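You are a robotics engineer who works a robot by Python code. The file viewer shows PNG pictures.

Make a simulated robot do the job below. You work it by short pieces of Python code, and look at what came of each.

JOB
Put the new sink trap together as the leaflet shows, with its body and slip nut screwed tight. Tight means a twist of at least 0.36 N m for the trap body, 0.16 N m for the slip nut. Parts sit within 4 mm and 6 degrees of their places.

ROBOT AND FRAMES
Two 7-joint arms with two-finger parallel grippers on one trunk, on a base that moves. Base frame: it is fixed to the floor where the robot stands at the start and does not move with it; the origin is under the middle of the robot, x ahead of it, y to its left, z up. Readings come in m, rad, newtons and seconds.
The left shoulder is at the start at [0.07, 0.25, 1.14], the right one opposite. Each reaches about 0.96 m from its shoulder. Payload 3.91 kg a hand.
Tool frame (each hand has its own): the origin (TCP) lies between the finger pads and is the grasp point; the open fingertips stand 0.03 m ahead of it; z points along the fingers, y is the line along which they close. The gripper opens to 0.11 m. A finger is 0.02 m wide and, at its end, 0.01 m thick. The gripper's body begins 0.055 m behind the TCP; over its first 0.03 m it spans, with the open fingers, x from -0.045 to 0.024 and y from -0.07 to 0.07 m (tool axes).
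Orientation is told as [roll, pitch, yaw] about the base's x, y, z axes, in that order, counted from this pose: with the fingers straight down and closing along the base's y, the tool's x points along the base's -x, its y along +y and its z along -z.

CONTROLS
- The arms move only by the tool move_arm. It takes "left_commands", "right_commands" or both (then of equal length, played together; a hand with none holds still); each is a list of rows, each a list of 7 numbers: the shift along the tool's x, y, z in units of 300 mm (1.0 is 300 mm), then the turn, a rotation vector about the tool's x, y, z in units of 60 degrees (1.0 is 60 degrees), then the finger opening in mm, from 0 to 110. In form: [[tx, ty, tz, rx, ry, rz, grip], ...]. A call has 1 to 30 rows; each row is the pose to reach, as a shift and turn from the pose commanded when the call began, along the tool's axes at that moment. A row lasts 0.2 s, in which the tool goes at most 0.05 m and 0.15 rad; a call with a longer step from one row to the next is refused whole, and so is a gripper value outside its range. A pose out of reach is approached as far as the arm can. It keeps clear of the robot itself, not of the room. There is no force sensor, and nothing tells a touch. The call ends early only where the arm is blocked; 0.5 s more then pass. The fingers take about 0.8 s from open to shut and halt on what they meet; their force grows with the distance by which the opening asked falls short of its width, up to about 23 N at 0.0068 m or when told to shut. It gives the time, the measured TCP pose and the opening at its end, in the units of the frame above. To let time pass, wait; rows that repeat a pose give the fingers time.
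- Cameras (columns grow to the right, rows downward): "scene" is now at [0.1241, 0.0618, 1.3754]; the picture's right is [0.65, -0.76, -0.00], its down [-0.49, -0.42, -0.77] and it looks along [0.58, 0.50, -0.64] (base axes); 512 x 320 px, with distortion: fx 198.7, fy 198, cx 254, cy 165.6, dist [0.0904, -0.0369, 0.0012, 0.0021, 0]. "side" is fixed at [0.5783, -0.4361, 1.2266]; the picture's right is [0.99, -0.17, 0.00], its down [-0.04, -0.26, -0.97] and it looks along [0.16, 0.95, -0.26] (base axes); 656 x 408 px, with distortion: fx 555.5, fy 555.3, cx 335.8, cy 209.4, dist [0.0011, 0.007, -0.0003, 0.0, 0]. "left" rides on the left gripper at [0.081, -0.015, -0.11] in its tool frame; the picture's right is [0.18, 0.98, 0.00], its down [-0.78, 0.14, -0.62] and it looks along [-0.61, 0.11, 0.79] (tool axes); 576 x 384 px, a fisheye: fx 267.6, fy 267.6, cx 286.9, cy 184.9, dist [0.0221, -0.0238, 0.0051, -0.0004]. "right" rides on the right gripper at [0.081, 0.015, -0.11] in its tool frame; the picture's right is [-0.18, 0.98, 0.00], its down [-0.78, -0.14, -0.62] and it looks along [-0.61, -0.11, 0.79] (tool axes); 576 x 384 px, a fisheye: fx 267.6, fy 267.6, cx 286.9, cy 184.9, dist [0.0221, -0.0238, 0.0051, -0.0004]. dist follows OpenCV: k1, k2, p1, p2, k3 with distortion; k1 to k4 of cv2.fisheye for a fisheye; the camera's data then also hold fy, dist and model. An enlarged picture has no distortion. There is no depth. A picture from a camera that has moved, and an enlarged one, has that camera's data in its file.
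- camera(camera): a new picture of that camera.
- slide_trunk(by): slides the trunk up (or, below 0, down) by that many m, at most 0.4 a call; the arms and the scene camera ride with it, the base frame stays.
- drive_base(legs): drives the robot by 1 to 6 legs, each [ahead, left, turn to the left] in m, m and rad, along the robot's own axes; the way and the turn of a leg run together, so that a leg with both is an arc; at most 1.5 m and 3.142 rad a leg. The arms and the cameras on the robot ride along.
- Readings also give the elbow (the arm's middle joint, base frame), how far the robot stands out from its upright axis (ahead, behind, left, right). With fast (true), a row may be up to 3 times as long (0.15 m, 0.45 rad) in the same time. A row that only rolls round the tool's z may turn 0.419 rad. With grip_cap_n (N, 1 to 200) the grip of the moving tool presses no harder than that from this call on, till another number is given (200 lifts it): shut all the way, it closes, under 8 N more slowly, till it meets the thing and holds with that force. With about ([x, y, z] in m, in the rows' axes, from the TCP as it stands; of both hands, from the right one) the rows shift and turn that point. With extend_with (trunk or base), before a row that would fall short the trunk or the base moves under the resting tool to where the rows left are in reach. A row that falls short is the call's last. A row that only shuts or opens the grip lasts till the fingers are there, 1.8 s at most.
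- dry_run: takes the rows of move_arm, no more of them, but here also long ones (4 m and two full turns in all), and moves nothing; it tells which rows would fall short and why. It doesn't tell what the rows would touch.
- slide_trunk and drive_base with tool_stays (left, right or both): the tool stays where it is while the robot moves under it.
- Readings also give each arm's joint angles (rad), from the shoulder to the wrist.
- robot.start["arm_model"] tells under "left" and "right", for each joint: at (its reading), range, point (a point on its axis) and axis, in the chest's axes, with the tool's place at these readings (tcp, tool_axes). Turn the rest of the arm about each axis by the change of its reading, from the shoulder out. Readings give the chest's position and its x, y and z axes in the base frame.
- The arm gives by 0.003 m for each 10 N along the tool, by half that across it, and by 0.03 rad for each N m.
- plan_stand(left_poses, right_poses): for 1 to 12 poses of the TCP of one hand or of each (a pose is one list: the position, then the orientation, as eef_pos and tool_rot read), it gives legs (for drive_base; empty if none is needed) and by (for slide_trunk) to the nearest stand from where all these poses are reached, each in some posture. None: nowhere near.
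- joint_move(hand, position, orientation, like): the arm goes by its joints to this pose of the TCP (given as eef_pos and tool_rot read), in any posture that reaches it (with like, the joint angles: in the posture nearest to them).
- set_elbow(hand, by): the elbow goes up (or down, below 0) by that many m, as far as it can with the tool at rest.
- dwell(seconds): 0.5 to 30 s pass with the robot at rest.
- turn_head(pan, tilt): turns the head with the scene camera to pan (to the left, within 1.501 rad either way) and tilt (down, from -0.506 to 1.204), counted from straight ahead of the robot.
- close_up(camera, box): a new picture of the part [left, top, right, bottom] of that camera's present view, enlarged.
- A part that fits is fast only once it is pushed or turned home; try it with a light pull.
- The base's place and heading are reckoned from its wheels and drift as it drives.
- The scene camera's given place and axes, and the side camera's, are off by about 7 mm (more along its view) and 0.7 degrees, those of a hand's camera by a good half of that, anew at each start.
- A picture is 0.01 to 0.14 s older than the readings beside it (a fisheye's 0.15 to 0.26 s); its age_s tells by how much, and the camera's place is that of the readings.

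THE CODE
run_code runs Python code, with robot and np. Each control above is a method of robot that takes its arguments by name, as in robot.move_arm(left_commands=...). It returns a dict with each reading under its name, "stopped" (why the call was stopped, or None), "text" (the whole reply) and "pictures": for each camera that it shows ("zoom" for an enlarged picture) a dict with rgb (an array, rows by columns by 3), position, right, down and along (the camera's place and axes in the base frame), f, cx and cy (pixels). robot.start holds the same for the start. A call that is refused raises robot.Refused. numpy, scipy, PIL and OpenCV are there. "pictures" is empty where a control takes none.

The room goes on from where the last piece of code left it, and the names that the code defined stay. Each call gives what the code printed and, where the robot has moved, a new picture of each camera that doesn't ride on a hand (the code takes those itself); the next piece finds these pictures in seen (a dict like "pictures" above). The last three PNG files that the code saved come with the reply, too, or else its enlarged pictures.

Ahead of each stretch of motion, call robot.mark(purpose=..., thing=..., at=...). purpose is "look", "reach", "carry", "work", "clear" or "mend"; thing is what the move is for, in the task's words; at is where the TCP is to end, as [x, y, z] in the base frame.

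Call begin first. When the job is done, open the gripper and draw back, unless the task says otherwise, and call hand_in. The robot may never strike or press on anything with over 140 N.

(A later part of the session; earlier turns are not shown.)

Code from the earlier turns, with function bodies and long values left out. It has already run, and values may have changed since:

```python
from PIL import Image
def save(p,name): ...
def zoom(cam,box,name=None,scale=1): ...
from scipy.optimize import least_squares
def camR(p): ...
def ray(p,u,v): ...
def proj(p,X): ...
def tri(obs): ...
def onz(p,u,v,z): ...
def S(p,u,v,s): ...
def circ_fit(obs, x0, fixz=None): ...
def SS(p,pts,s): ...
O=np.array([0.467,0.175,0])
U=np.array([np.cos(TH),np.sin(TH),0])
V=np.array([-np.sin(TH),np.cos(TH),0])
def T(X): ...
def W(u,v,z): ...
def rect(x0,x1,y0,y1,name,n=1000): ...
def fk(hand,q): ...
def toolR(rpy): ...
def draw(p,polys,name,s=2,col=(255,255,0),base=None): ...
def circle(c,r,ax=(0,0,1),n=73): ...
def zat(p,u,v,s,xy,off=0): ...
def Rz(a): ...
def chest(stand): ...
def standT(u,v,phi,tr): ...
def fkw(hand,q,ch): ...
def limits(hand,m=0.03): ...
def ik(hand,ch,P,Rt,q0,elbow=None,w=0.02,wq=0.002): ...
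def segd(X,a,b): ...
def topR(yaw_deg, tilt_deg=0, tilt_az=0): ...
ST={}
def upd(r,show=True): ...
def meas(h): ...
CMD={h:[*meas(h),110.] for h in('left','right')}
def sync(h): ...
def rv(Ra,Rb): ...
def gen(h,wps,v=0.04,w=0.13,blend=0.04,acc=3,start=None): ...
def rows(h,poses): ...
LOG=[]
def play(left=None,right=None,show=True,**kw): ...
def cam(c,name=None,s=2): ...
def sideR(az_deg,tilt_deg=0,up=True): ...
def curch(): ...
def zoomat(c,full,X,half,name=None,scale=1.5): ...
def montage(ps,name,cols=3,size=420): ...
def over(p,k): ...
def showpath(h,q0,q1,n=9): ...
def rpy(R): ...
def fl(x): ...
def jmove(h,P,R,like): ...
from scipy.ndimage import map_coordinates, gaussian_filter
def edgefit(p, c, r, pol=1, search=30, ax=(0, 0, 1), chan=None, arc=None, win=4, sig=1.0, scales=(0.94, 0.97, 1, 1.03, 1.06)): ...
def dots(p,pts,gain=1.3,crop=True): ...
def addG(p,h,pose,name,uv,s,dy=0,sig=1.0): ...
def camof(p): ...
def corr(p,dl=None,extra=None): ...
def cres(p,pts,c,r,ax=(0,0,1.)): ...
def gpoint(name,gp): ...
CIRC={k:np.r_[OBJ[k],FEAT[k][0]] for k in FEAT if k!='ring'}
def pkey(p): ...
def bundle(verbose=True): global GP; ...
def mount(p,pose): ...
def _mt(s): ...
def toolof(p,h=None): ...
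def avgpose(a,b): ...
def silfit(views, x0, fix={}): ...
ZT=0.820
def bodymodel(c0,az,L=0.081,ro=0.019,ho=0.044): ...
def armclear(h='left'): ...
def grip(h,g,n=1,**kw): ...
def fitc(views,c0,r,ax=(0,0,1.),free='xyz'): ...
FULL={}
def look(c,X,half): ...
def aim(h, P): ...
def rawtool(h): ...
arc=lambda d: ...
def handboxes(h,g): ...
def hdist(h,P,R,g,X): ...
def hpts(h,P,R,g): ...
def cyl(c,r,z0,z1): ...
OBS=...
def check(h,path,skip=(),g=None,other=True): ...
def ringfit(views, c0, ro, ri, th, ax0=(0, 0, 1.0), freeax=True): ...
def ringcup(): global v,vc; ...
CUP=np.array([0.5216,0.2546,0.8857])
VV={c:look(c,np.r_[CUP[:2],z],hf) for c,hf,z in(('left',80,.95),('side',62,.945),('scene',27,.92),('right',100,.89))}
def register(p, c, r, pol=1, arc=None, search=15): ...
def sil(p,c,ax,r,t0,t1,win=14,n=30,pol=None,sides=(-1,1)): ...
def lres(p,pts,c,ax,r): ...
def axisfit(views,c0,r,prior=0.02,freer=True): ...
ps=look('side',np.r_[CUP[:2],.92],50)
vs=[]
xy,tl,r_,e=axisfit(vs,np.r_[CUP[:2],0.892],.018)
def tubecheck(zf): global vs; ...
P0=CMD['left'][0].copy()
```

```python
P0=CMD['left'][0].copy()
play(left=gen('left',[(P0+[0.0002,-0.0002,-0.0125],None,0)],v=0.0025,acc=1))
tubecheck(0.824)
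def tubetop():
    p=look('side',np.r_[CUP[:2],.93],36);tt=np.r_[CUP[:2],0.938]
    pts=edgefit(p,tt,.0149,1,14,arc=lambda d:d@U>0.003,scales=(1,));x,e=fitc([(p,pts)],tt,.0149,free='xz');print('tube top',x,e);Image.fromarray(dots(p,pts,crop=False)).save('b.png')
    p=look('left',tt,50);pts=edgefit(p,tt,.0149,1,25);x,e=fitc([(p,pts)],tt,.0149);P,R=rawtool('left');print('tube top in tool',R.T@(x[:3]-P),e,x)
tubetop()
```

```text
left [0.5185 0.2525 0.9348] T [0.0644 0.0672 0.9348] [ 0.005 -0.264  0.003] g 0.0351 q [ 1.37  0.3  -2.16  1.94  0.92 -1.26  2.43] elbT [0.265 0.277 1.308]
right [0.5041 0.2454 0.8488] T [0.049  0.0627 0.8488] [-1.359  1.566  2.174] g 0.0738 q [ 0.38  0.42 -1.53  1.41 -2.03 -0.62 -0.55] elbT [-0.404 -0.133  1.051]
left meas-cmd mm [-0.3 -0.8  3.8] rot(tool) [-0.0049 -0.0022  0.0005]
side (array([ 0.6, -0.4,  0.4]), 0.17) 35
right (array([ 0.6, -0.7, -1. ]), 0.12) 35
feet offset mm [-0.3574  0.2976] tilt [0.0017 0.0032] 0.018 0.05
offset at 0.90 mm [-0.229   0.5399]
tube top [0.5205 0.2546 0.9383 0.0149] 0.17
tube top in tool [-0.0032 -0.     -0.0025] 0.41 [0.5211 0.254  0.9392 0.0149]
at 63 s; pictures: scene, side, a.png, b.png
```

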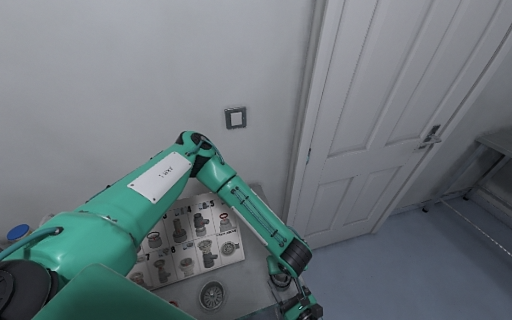

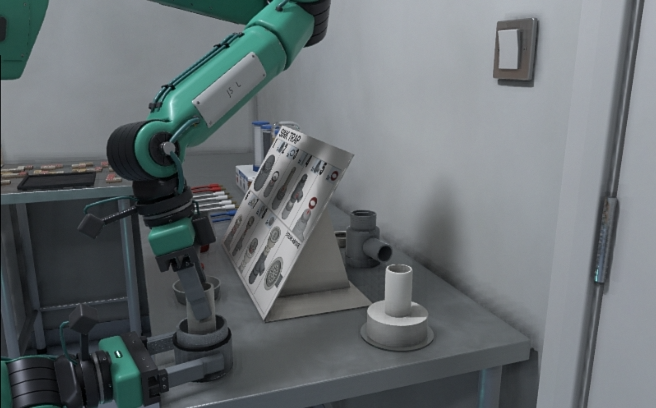

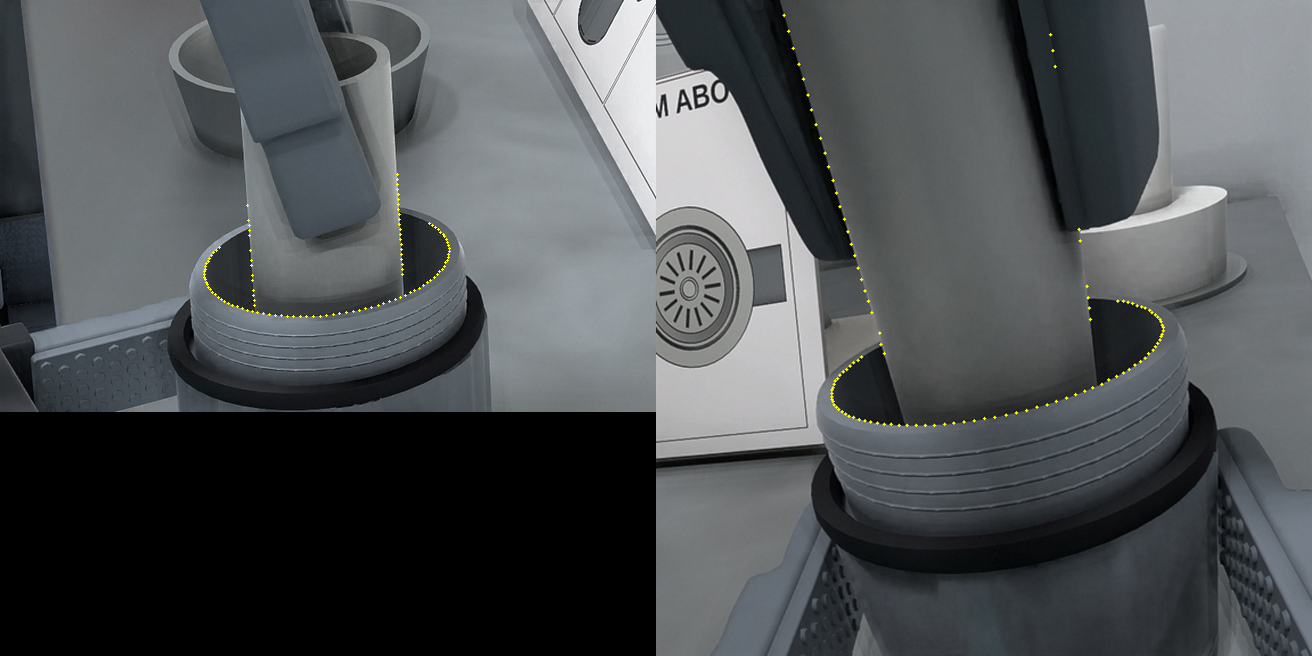

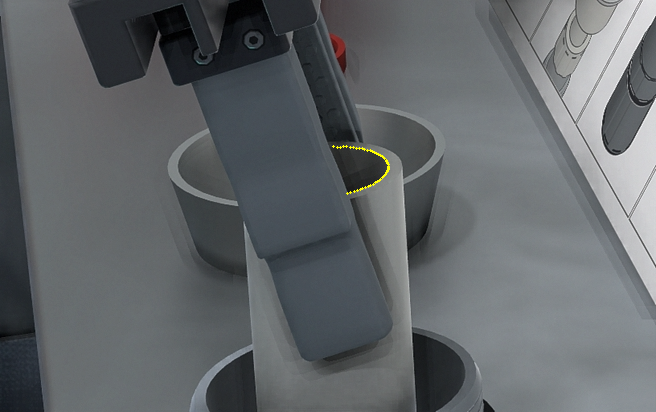

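```python
OBS['asm']=np.vstack([cyl(CUP,.038,.82,.886),cyl(CUP,.018,.886,.939)])
P0=CMD['left'][0].copy()
robot.mark(purpose='clear',thing='dip tube',at=fl(P0+[0,0,0.08]))
play(left=[(P0+[0,0,0.003],CMD['left'][1],0)],show=False)
grip('left',60)
bc=np.r_[CIRC['body'][:2],0];Rb=topR(-85)
path=gen('left',[(P0+[0,0,0.08],None,65),(W(.16,.14,1.13),topR(-35,6,-10),72),(W(.30,.28,1.18),topR(-75),76),(bc+[0,0,1.165],Rb,76),(bc+[0,0,0.995],Rb,76)],blend=0.04)
check('left',path)
robot.mark(purpose='reach',thing='trap body',at=fl(bc+[0,0,0.928]))
```

```text
23 rows {'leaf': 0.041, 'drain': 0.231, 'body': 0.041, 'strainer': 0.163, 'switch': 0.194, 'asm': 0.011, 'other': 0.047, 'wall': 0.052, 'table': 0.089} every row is in reach
at 64 s; pictures: scene, side
```

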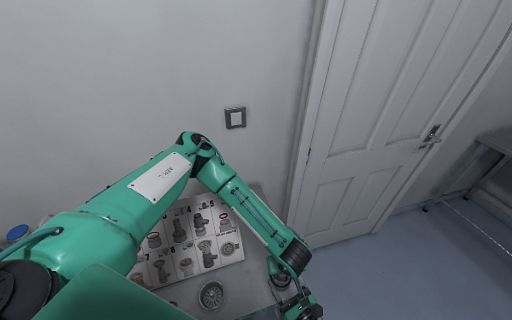

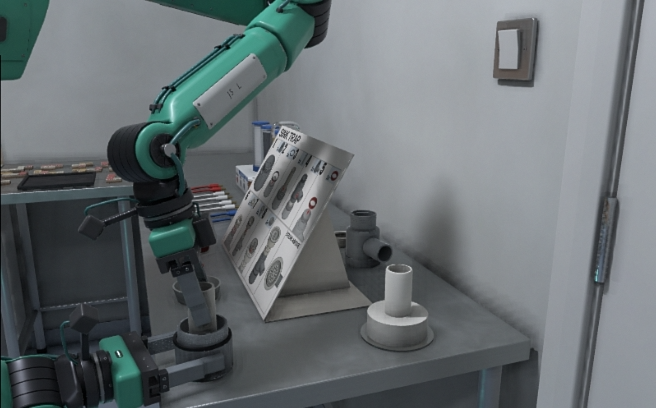

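```python
play(left=path);print(armclear())
bt=CIRC['body'][:3]
p=look('left',bt-[0,0,.02],75);pts=edgefit(p,bt,.024,1,25);print(fitc([(p,pts)],bt,.024,free='xy'),fitc([(p,pts)],bt,.024),CIRC['body'])
Image.fromarray(dots(p,pts,1.8,False)).resize((900,900)).save('a.png')
Image.fromarray(FULL['left']['rgb']).resize((1152,768)).save('b.png')
ps=look('side',np.r_[CUP[:2],.91],40);Image.fromarray(ps['rgb']).save('c.png')
```

```text
left [0.8269 0.6241 0.9929] T [0.4337 0.3783 0.9929] [-0.004 -0.003 -1.3  ] g 0.0764 q [ 1.57  1.27 -2.15  1.6   1.55 -0.99 -0.42] elbT [0.26  0.639 1.384]
right [0.5046 0.2472 0.8485] T [0.0498 0.0644 0.8485] [-0.864  1.565  2.667] g 0.0738 q [ 0.38  0.42 -1.53  1.4  -2.03 -0.63 -0.54] elbT [-0.404 -0.138  1.055]
left meas-cmd mm [ 1.6  0.2 -2.1] rot(tool) [ 0.004  -0.003  -0.0055]
0.149
(array([0.8263, 0.6227, 0.9259, 0.024 ]), 1.66) (array([0.8267, 0.6218, 0.9231, 0.024 ]), 0.41) [0.8253 0.6239 0.9259 0.024 ]
at 70 s; pictures: scene, side, a.png, b.png, c.png
```

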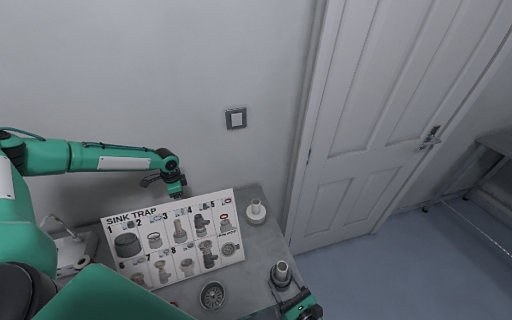

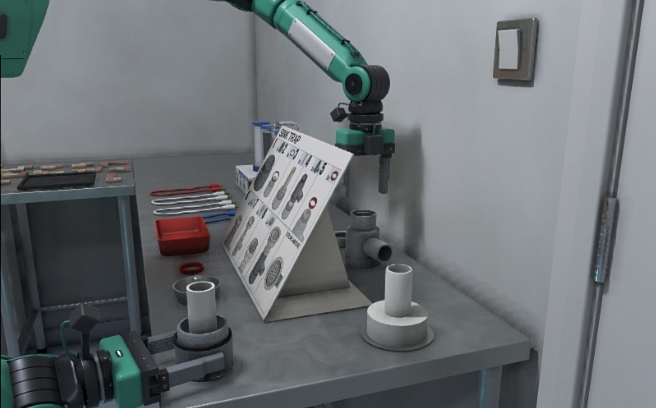

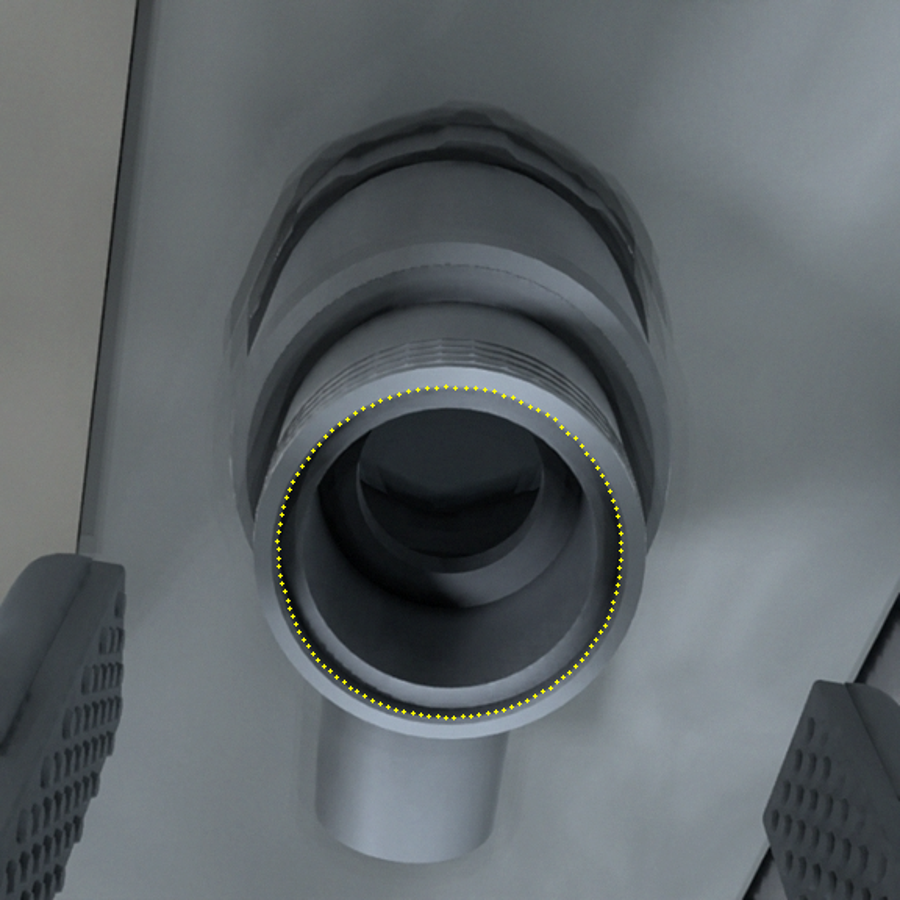

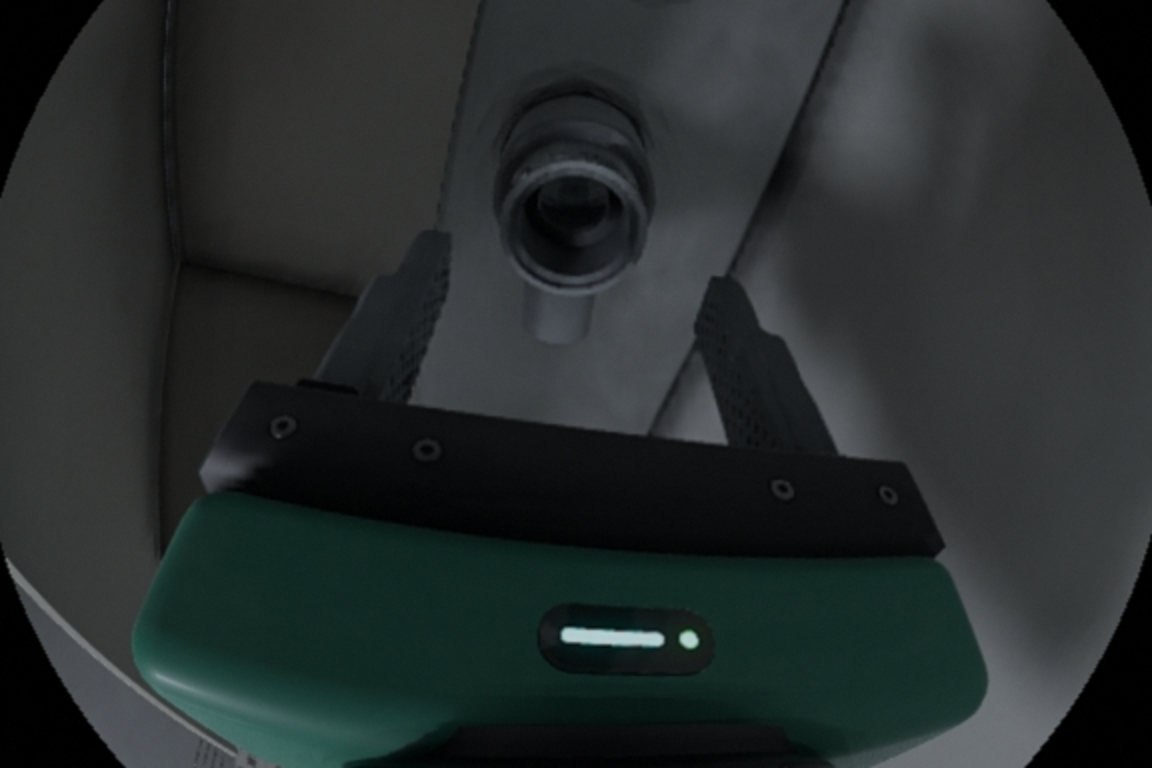

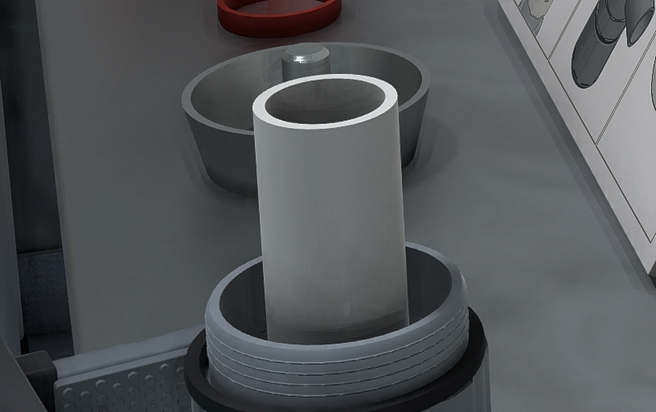

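```python
Pg=np.array([0.8258,0.6230,0.9295])
play(left=gen('left',[(Pg,Rb,64)],v=0.018));print(armclear())
def inhand(c,r,hf=60,pol=1,free='xyz',search=25,name='a.png',h='left',arc=None):
    p=look(h,c,hf);pts=edgefit(p,c,r,pol,search,arc=arc);x,e=fitc([(p,pts)],c,r,free=free);P,R=rawtool(h)
    t=R.T@(x[:3]-P);print('in tool',t,'world',x,e);Image.fromarray(dots(p,pts,1.6,False)).save(name);return t
t=inhand(bt,.0237,70)
```

```text
left [0.828  0.6224 0.9314] T [0.4345 0.3764 0.9314] [-0.004  0.    -1.306] g 0.0642 q [ 1.42  1.18 -2.14  1.5   1.56 -0.86 -0.43] elbT [0.272 0.611 1.366]
right [0.5046 0.2472 0.8485] T [0.0498 0.0644 0.8485] [-0.878  1.565  2.651] g 0.0738 q [ 0.38  0.42 -1.53  1.4  -2.03 -0.63 -0.54] elbT [-0.405 -0.134  1.052]
left meas-cmd mm [ 2.2 -0.6  1.9] rot(tool) [0.004  0.     0.0005]
0.116
in tool [ 0.0017 -0.0002  0.0051] world [0.8266 0.624  0.925  0.0237] 0.29
at 72 s; pictures: scene, side, a.png
```

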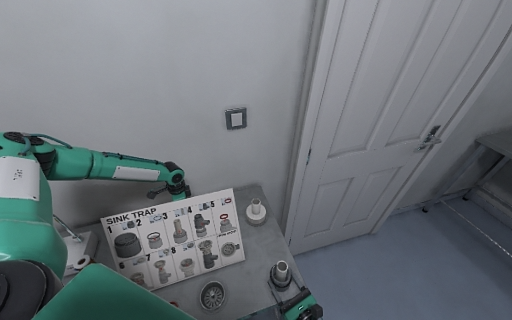

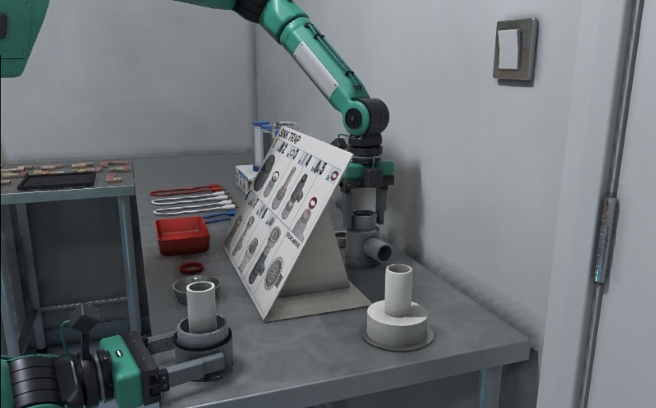

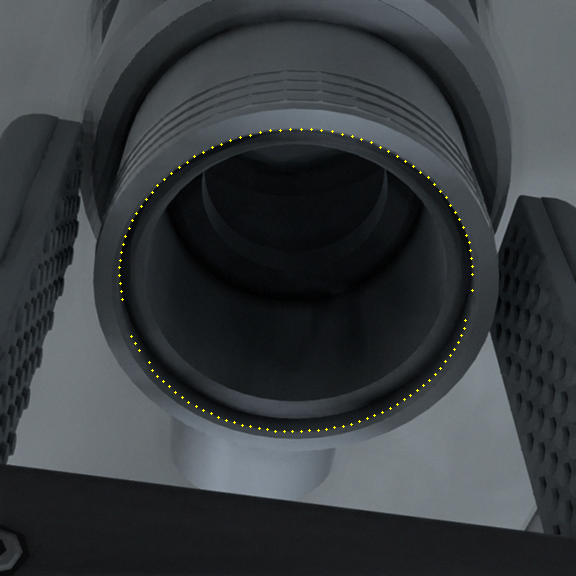

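```python
P0=CMD['left'][0]+Rb@np.array([0.0014,0,0.002])
play(left=[(P0,Rb,64)],show=False);grip('left',0);print('width',ST['left_grip_width'],meas('left')[0])
INB=inhand(bt,.0237,70)
OBS.pop('body')
ZB=meas('left')[0][2]-ZT;print('TCP above body bottom',ZB)
Rc=topR(20)
Pt=np.r_[CUP[:2],0.946+ZB]-Rc@np.r_[INB[:2],0]
path=gen('left',[(P0+[0,0,0.31],None,0),(W(.27,.26,1.245),topR(-55),0),(Pt+[0,0,0.08]+0.02*U+0.02*V,topR(5),0),(Pt,Rc,0)],blend=0.05)
check('left',path)
BP=np.vstack([cyl([0,0],.039,0,.075)]+[circle(np.r_[0,0,.044]+t*np.array([np.cos(-1.24),np.sin(-1.24),0]),.019,[np.cos(-1.24),np.sin(-1.24),0],13) for t in(.05,.065,.082)])+np.r_[0.8263,0.6235,ZT]
BP=(BP-P0)@Rb
from scipy.spatial import cKDTree
def loadcheck(path,BP,skip=()):
    for k,X in OBS.items():
        if k in skip: continue
        tr=cKDTree(X);print(k,round(min(tr.query(P+BP@R.T)[0].min() for P,R,g in path),3),end=' ')
    print('wall',round(min(0.556-((P+BP@R.T-O)@U).max() for P,R,g in path),3))
loadcheck(path,BP)
```

```text
width 0.0532 [0.8259 0.6233 0.9279]
in tool [-0.0014  0.0003  0.0046] world [0.8262 0.6214 0.9229 0.0237] 1.05
TCP above body bottom 0.1079
26 rows {'leaf': 0.041, 'drain': 0.253, 'strainer': 0.228, 'switch': 0.199, 'asm': 0.085, 'other': 0.119, 'wall': 0.052, 'table': 0.084} every row is in reach
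leaf 0.048 drain 0.184 strainer 0.184 switch 0.165 asm 0.022 wall 0.084
at 73 s; pictures: scene, side, a.png
```

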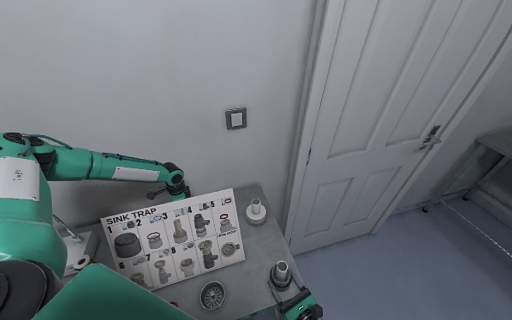

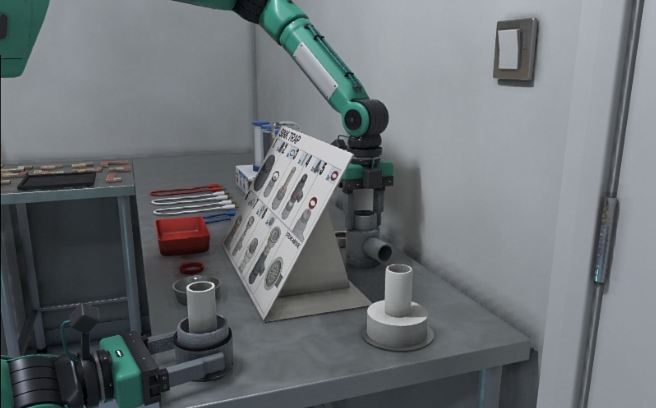

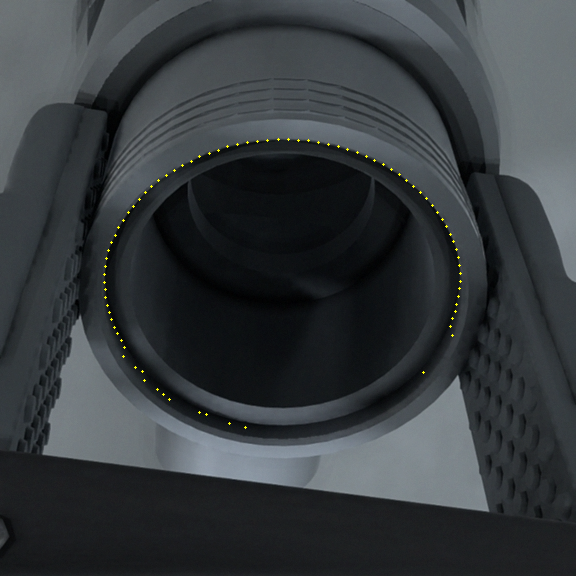

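```python
INB=np.array([0.0002,0,0.0025])
Pt=np.r_[CUP[:2],0.946+ZB]-Rc@np.r_[INB[:2],0]
path=gen('left',[(P0+[0,0,0.31],None,0),(W(.27,.26,1.245),topR(-55),0),(Pt+[0,0,0.08]+0.02*U+0.02*V,topR(5),0),(Pt+[0,0,0.015],Rc,0),(Pt-[0,0,0.052],Rc,0)],blend=0.045,v=0.038)
loadcheck(path,BP)
# lateral offset while the skirt passes the tube's top
print([(round(P[2]-ZB,3),round(float(np.linalg.norm(P[:2]-Pt[:2])),4)) for P,R,g in path[-8:]])
```

```text
leaf 0.048 drain 0.177 strainer 0.165 switch 0.164 asm 0.008 wall 0.084
[(np.float64(1.048), 0.0771), (np.float64(1.033), 0.0483), (np.float64(1.011), 0.0256), (np.float64(0.982), 0.0103), (np.float64(0.948), 0.0025), (np.float64(0.919), 0.0), (np.float64(0.9), 0.0), (np.float64(0.894), 0.0)]
at 73 s; pictures: none, as the robot has not moved
```

```python
robot.mark(purpose='carry',thing='trap body',at=fl(np.r_[CUP[:2],0.882+ZB]))
play(left=path)
VV={c:look(c,np.r_[CUP[:2],z],hf) for c,hf,z in(('left',80,.98),('side',58,.93),('scene',27,.90),('right',100,.89))}
montage([np.clip(p['rgb']*1.3,0,255).astype('uint8') for p in VV.values()],'a.png',2,640)
```

```text
left [0.523  0.254  1.0034] T [0.0691 0.0678 1.0034] [ 0.002 -0.003  0.526] g 0.0532 q [ 1.46  0.44 -2.04  1.99  1.25 -1.15  2.71] elbT [0.29 0.32 1.35]
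right [0.5053 0.2471 0.8484] T [0.0505 0.0642 0.8484] [-1.014  1.566  2.516] g 0.0738 q [ 0.38  0.42 -1.53  1.4  -2.03 -0.63 -0.54] elbT [-0.405 -0.134  1.052]
left meas-cmd mm [ 1.2 -0.7  1.5] rot(tool) [-0.002  -0.003   0.0011]
at 80 s; pictures: scene, side, a.png
```

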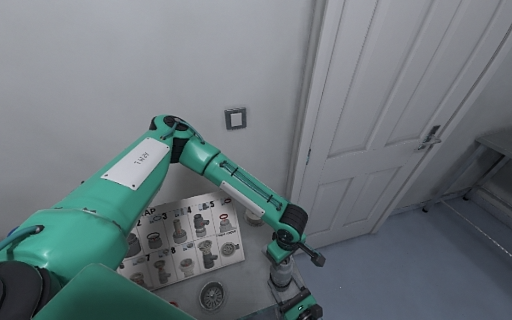

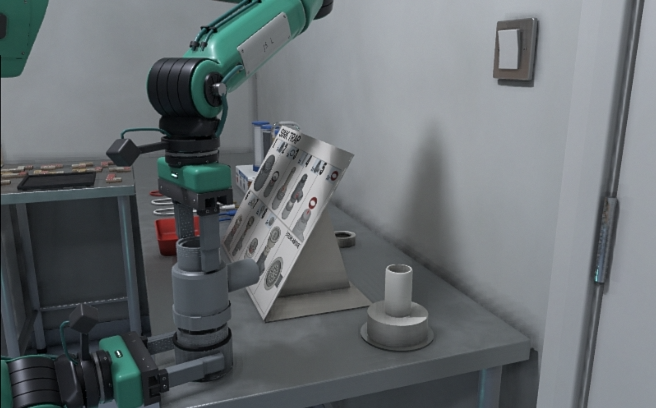

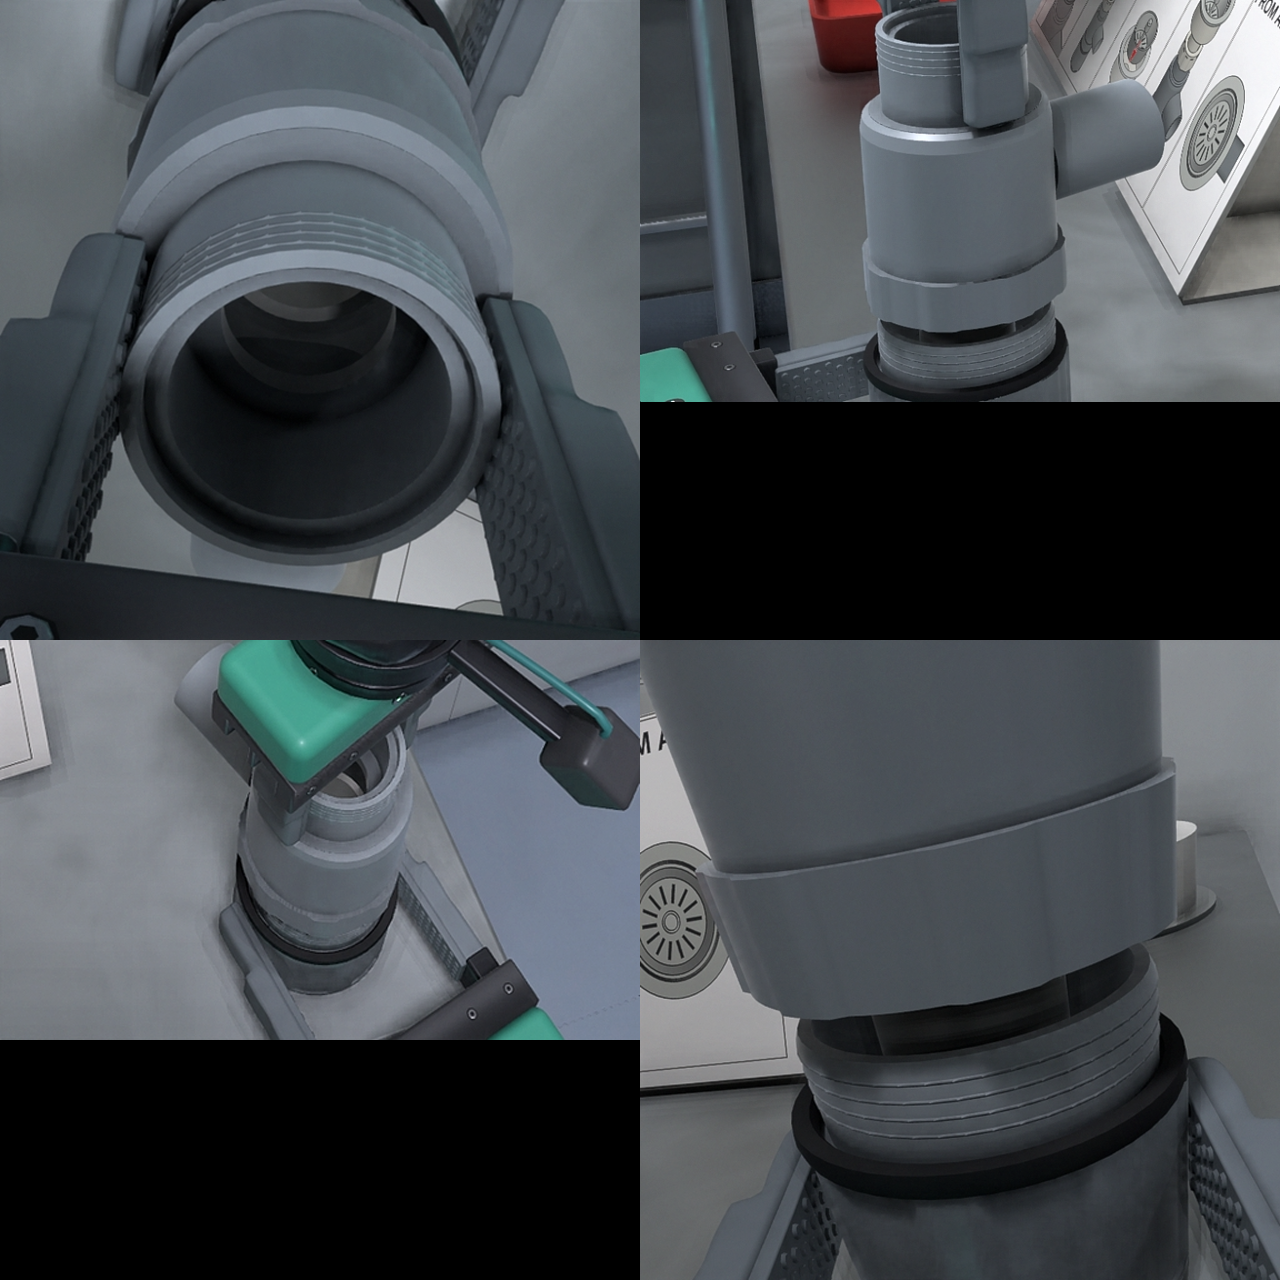

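```python
def bodycheck(zb,ref=(.874,.883),rref=.033):
    vb=[];vn=[];ims=[]
    for c,hf,zc,t1_,wn in(('side',48,.915,.068,14),('right',125,.90,.05,22)):
        p=look(c,np.r_[CUP[:2],zc],hf)
        pn=sil(p,np.r_[CUP[:2],0],(0,0,1),rref,*ref,win=8 if c=='side' else 14,n=12);pb=sil(p,np.r_[CUP[:2],0],(0,0,1),.0355,zb+.024,zb+t1_,wn)
        vb.append((p,pb));vn.append((p,pn));ims.append(dots(p,np.r_[pn,pb],1.4,False))
    n_=axisfit(vn,np.r_[CUP[:2],np.mean(ref)],rref,prior=1e-4);b_=axisfit(vb,np.r_[CUP[:2],zb],.0355)
    print('cup',n_,'\nbody',b_,'\noffset mm',(b_[0]-n_[0])*1000);montage(ims,'a.png',2,656);return b_[0]-n_[0],b_[1]
bodycheck(0.895)
t=inhand(np.r_[CUP[:2],1.0],.0237,70,name='b.png')
t=inhand(np.r_[CUP[:2],0.9975],.0205,70,name='c.png')
```

```text
cup (array([0.5219, 0.2557]), array([-0.,  0.]), np.float64(0.0327), 0.19) 
body (array([0.5215, 0.2567]), array([ 0.01  , -0.0452]), np.float64(0.0349), 0.09) 
offset mm [-0.4313  0.9118]
in tool [-0.      0.      0.0016] world [0.5232 0.2544 1.0008 0.0237] 0.74
in tool [-0.0008  0.0001  0.0056] world [0.5239 0.2549 0.9968 0.0205] 0.24
at 80 s; pictures: a.png, b.png, c.png
```

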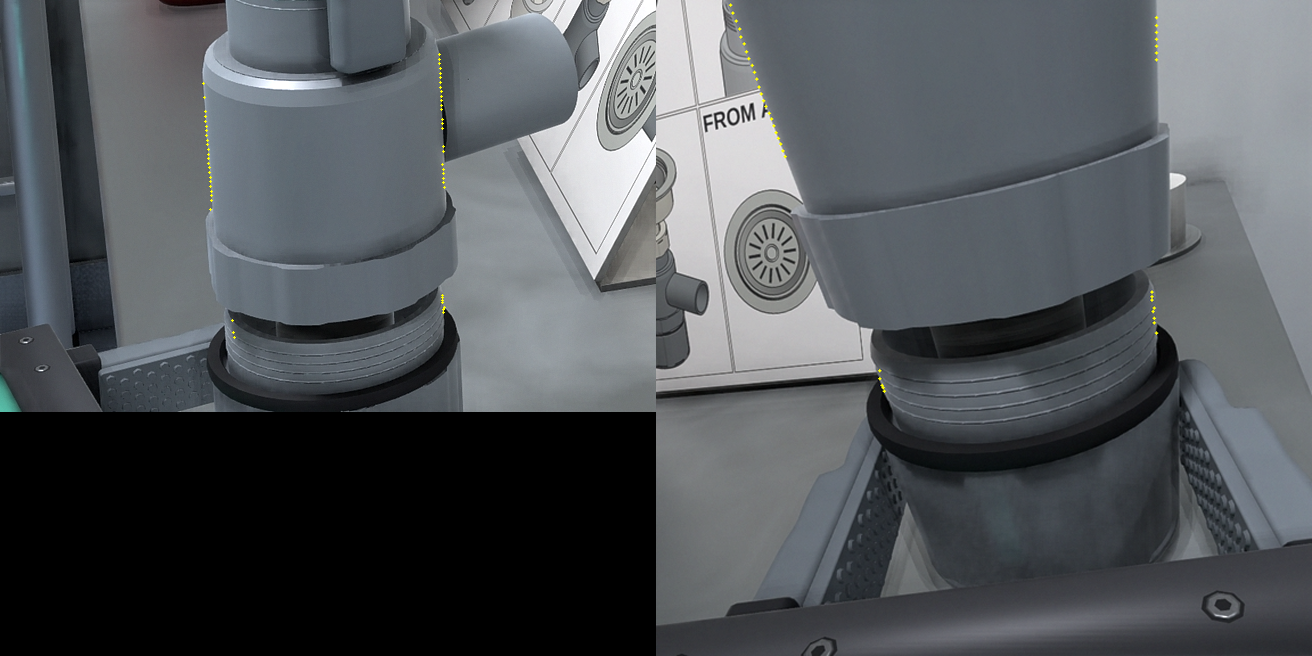

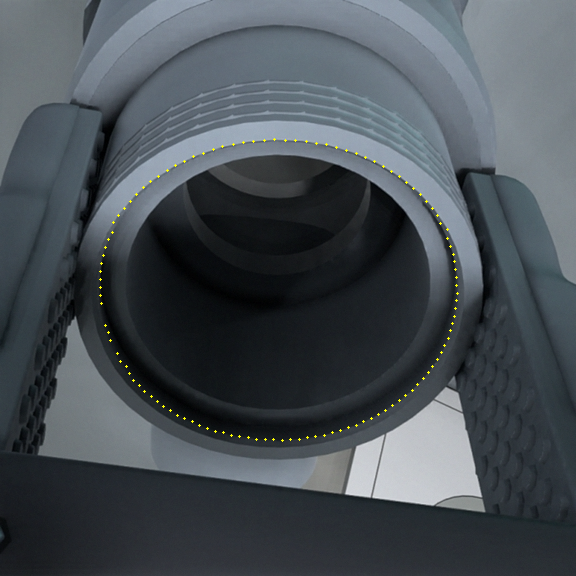

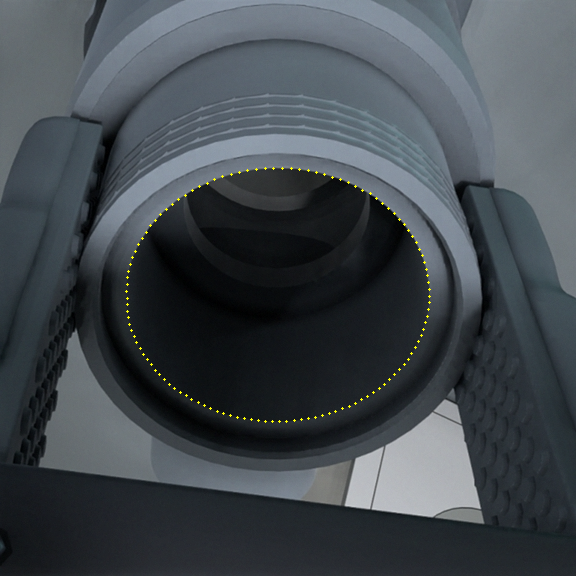

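```python
def bodycheck(zb,ref=(.874,.883),rref=.033,prior=0.001):
    vb=[];vn=[];ims=[]
    for c,hf,zc,t0_,t1_,wn in(('side',48,.915,.024,.068,14),('right',125,.90,.021,.045,22)):
        p=look(c,np.r_[CUP[:2],zc],hf)
        pn=sil(p,np.r_[CUP[:2],0],(0,0,1),rref,*ref,win=8 if c=='side' else 14,n=12);pb=sil(p,np.r_[CUP[:2],0],(0,0,1),.0355,zb+t0_,zb+t1_,wn)
        vb.append((p,pb));vn.append((p,pn));ims.append(dots(p,np.r_[pn,pb],1.4,False))
    n_=axisfit(vn,np.r_[CUP[:2],np.mean(ref)],rref,prior=1e-4);b_=axisfit(vb,np.r_[CUP[:2],zb],.0355,prior=prior)
    print('cup',n_,'\nbody',b_,'\noffset mm',(b_[0]-n_[0])*1000);montage(ims,'a.png',2,656);return vb,vn
vb,vn=bodycheck(0.895)
draw(vb[1][0],[circle(np.r_[0.5219,0.2557,z],r) for z,r in((.8857,.032),(.895,.038),(.913,.038),(.913,.0352),(.94,.0352))],'b.png',1.8)
```

```text
cup (array([0.5219, 0.2558]), array([-0.,  0.]), np.float64(0.0327), 0.11) 
body (array([0.5217, 0.2552]), array([ 0.0056, -0.001 ]), np.float64(0.0349), 0.14) 
offset mm [-0.204  -0.5911]
at 80 s; pictures: a.png, b.png
```

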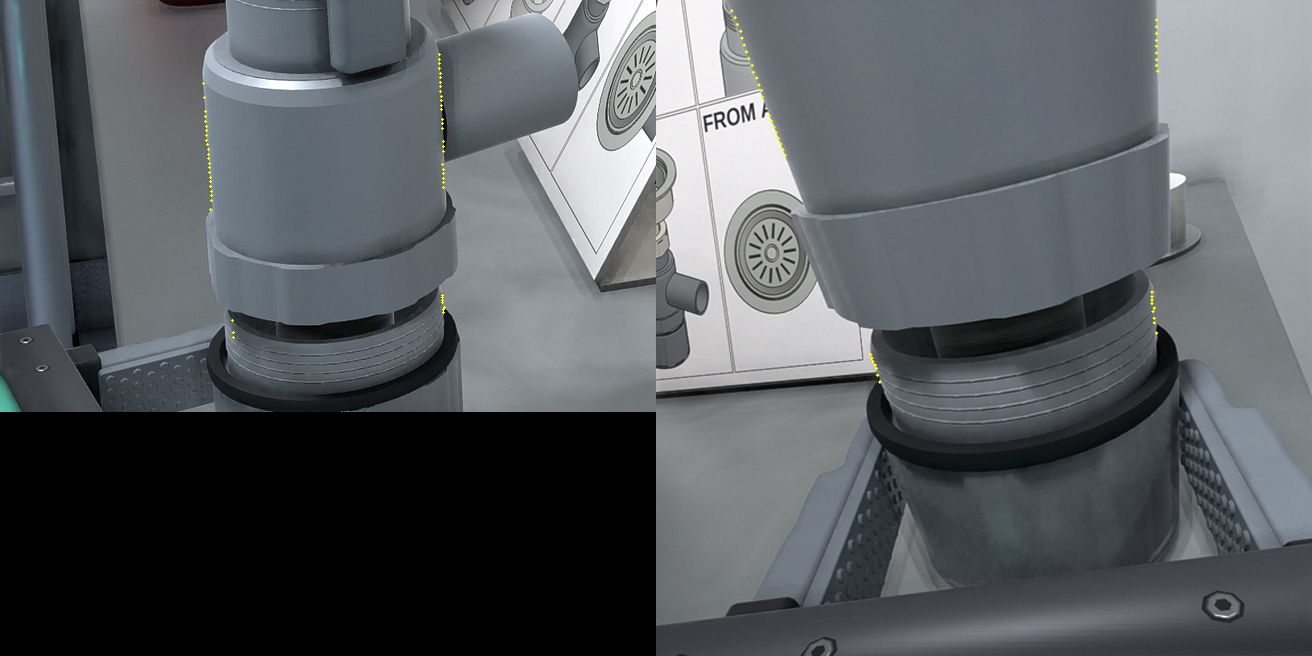

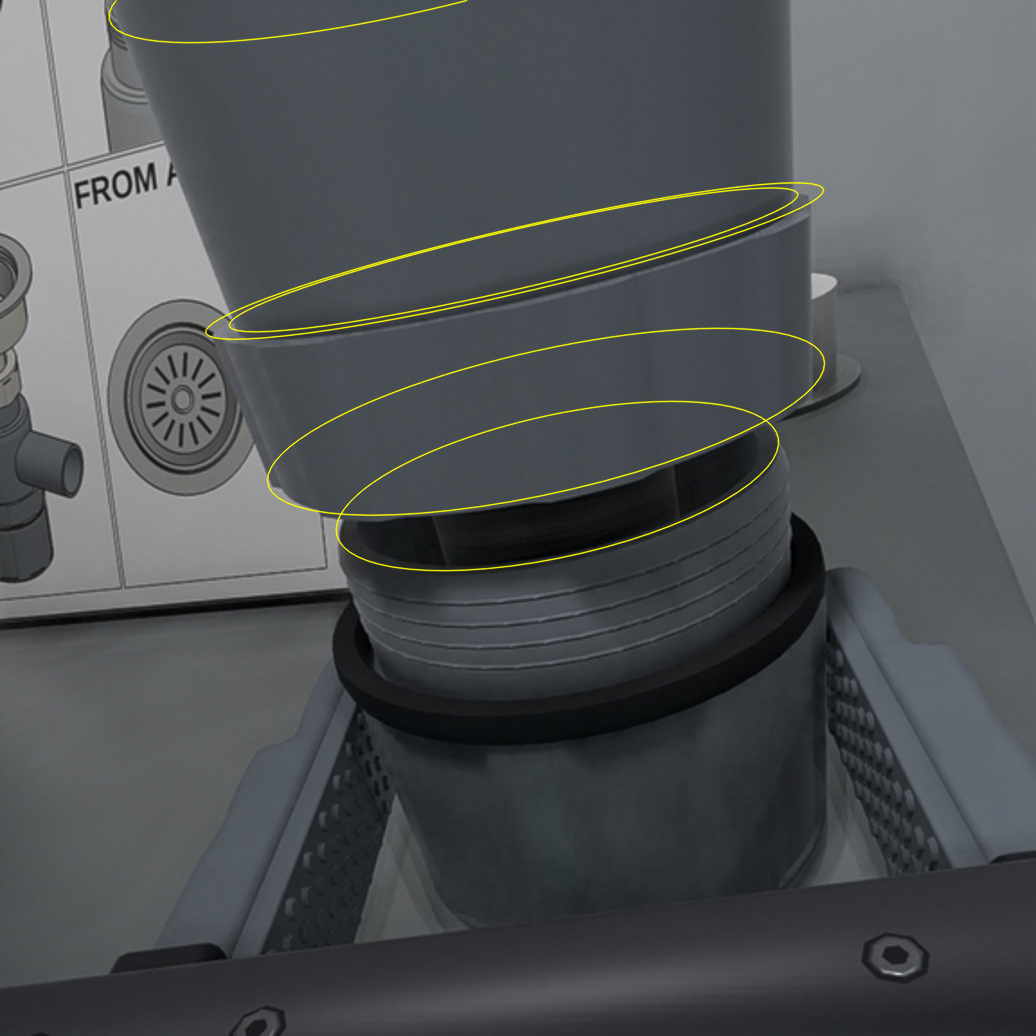

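```python
P0=CMD['left'][0].copy()
play(left=gen('left',[(P0+[0.0005,0.0,-0.006],None,0),(P0+[0.0005,0.0,-0.015],None,0)],v=0.003,acc=1,blend=0.001))
def bodyz():
    # top edge of the body's barrel chamfer etc. drawn over the side picture, from the hand's height
    zb=meas('left')[0][2]-ZB
    p=look('side',np.r_[CUP[:2],.905],48);pr=look('right',np.r_[CUP[:2],.885],110)
    montage([np.clip(p['rgb']*1.4,0,255).astype('uint8'),np.clip(pr['rgb']*1.5,0,255).astype('uint8')],'a.png',2,656);print('body bottom by hand',round(zb,4))
bodyz()
```

```text
left [0.5228 0.2551 0.9881] T [0.0691 0.069  0.9881] [ 0.    -0.001  0.526] g 0.0531 q [ 1.44  0.43 -2.05  1.97  1.22 -1.14  2.7 ] elbT [0.287 0.318 1.343]
right [0.5053 0.2475 0.8483] T [0.0505 0.0646 0.8483] [-0.863  1.565  2.667] g 0.0738 q [ 0.38  0.42 -1.53  1.4  -2.03 -0.63 -0.55] elbT [-0.405 -0.134  1.052]
left meas-cmd mm [0.5 0.4 1.2] rot(tool) [ 0.     -0.001   0.0011]
body bottom by hand 0.8802
at 82 s; pictures: scene, side, a.png
```

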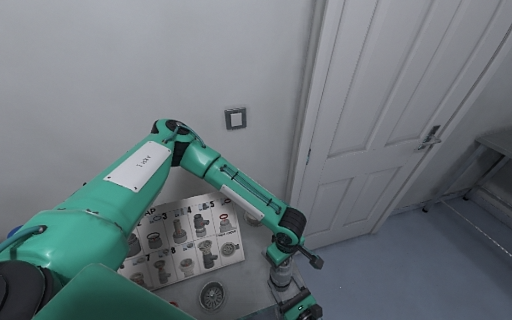

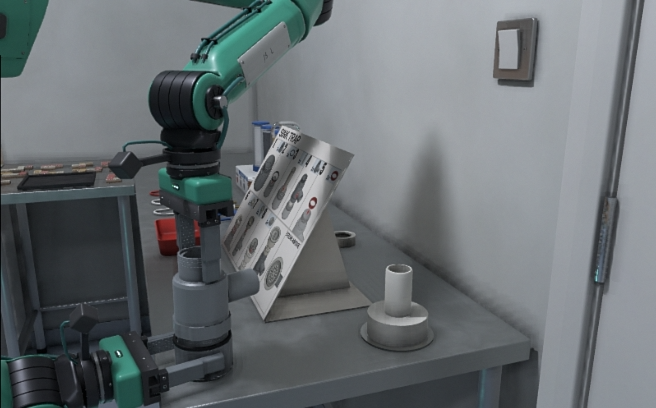

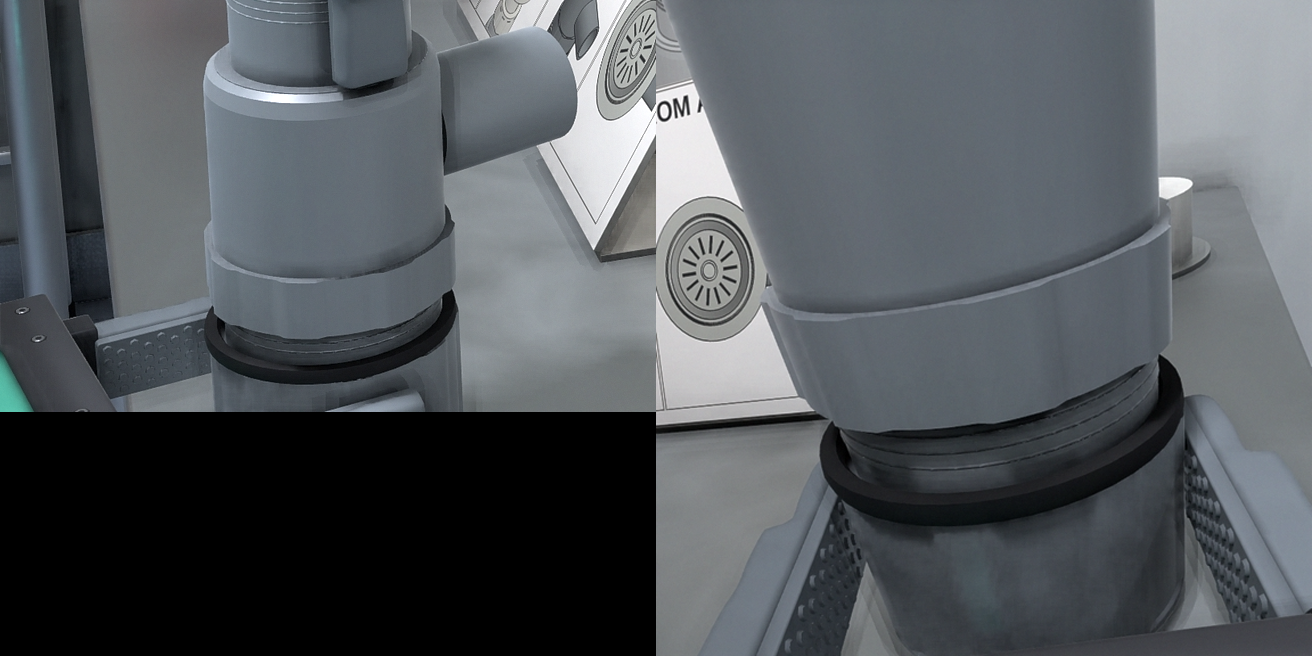

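```python
P0=CMD['left'][0].copy()
play(left=gen('left',[(P0+[0,0,-0.007],None,0)],v=0.002,acc=1))
bodyz()
```

```text
left [0.5208 0.2532 0.9872] T [0.0668 0.0674 0.9872] [ 0.002 -0.008  0.524] g 0.0531 q [ 1.43  0.43 -2.05  1.96  1.22 -1.14  2.7 ] elbT [0.287 0.32  1.338]
right [0.5051 0.2474 0.8482] T [0.0503 0.0645 0.8482] [-1.776  1.563  1.752] g 0.0738 q [ 0.38  0.42 -1.54  1.39 -2.04 -0.64 -0.53] elbT [-0.402 -0.134  1.05 ]
left meas-cmd mm [-1.5 -1.5  7.3] rot(tool) [-0.002  -0.008   0.0031]
body bottom by hand 0.8793
at 83 s; pictures: scene, side, a.png
```

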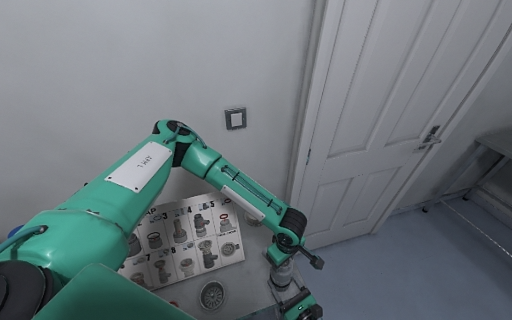

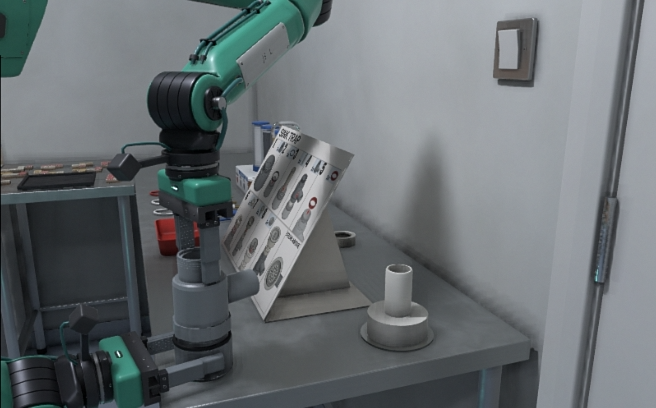

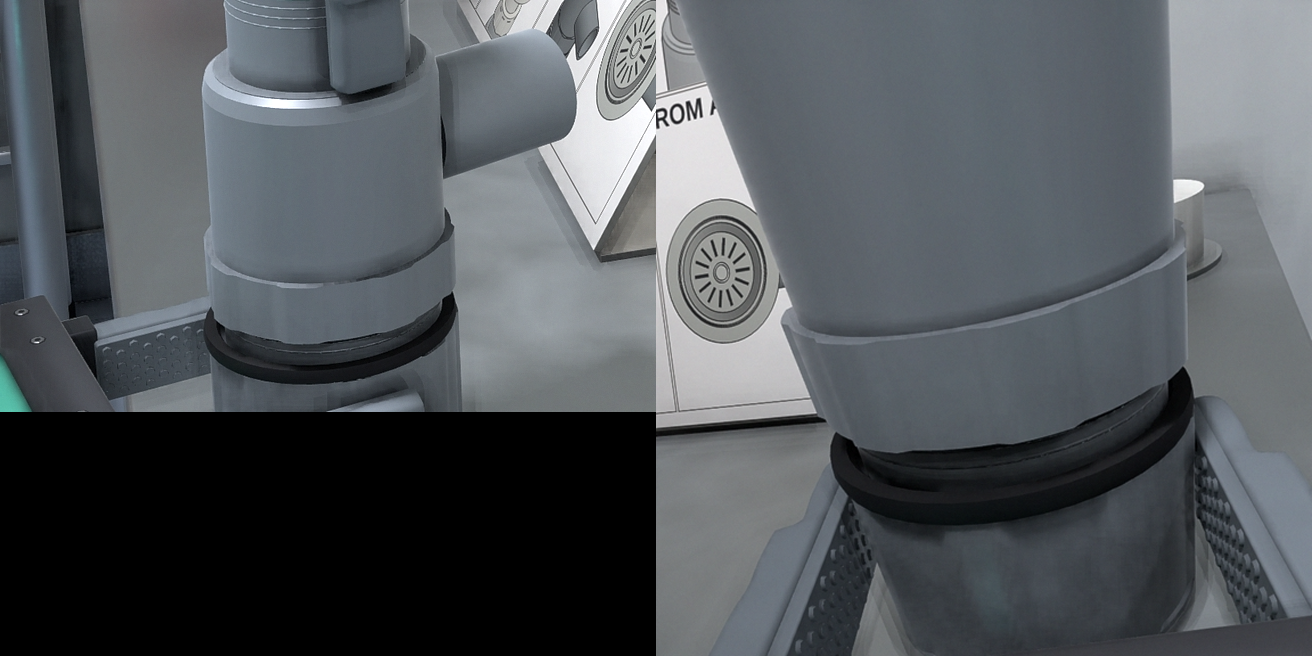

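```python
def roll(ang_deg,dz=0.0,g=0,step=0.3,dxy=(0,0),h='left',early=False,ease=2,**kw):
    # roll about the tool's z (positive = clockwise from above), sinking dz
    a=np.radians(ang_deg);tot=abs(a)/step;n=max(1,int(np.ceil(tot+min(ease,tot))));ac=max(1e-6,min(ease,n/2,n-tot))
    t=np.arange(1,n+1);vm=1/(n-ac)
    s=np.clip(np.where(t<ac,vm*t**2/(2*ac),np.where(t>n-ac,1-vm*(n-t)**2/(2*ac),vm*(t-ac/2))),0,1)
    P0,R0_,_=CMD[h];d=R0_.T@np.array([dxy[0],dxy[1],-dz])
    rws=[fl([*(d*(min(1,(i+1)/2) if early else x)/0.3),0,0,a*x/np.radians(60),g]) for i,x in enumerate(s)]
    r=robot.move_arm(**{h+'_commands':rws},**kw);upd(r,False);LOG.append(r['text'])
    CMD[h]=[P0+R0_@d,R0_@Rz(a),g]
    extra=[l for l in r['text'].split('\n') if not any(l.startswith(k) for k in ST)]
    if extra: print('NOTE',extra)
    status()
def status():
    for h in('left','right'):
        print(h,np.array(ST[h+'_eef_pos']),'d',((meas(h)[0]-CMD[h][0])*1000).round(1),'rot',rv(CMD[h][1],meas(h)[1]).round(4),'g',ST[h+'_grip_width'],'j7',ST[h+'_joint angles'][6],end=' | ')
    print()
robot.mark(purpose='work',thing='trap body',at=fl(np.r_[CUP[:2],0.869+ZB]))
play(left=[(CMD['left'][0]+[0,0,0.004],CMD['left'][1],0)],show=False);status()
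roll(150,0.00125,step=0.25)
bodyz()
```

```text
left [0.5222 0.2531 0.9859] d [-0.1 -1.6  2. ] rot [-0.002  -0.002   0.0031] g 0.0531 j7 2.698 | right [0.5052 0.2474 0.8485] d [ 0.4  0.3 -0.5] rot [ 0.0049 -0.0021  0.0065] g 0.0738 j7 -0.538 | 
left [0.5234 0.2534 0.9849] d [ 1.1 -1.3  2.3] rot [ 0.005  -0.002  -0.0059] g 0.053 j7 0.148 | right [0.5048 0.2469 0.8483] d [-0.  -0.2 -0.7] rot [-0.0011  0.      0.0028] g 0.0738 j7 -0.545 | 
body bottom by hand 0.877
at 87 s; pictures: scene, side, a.png
```

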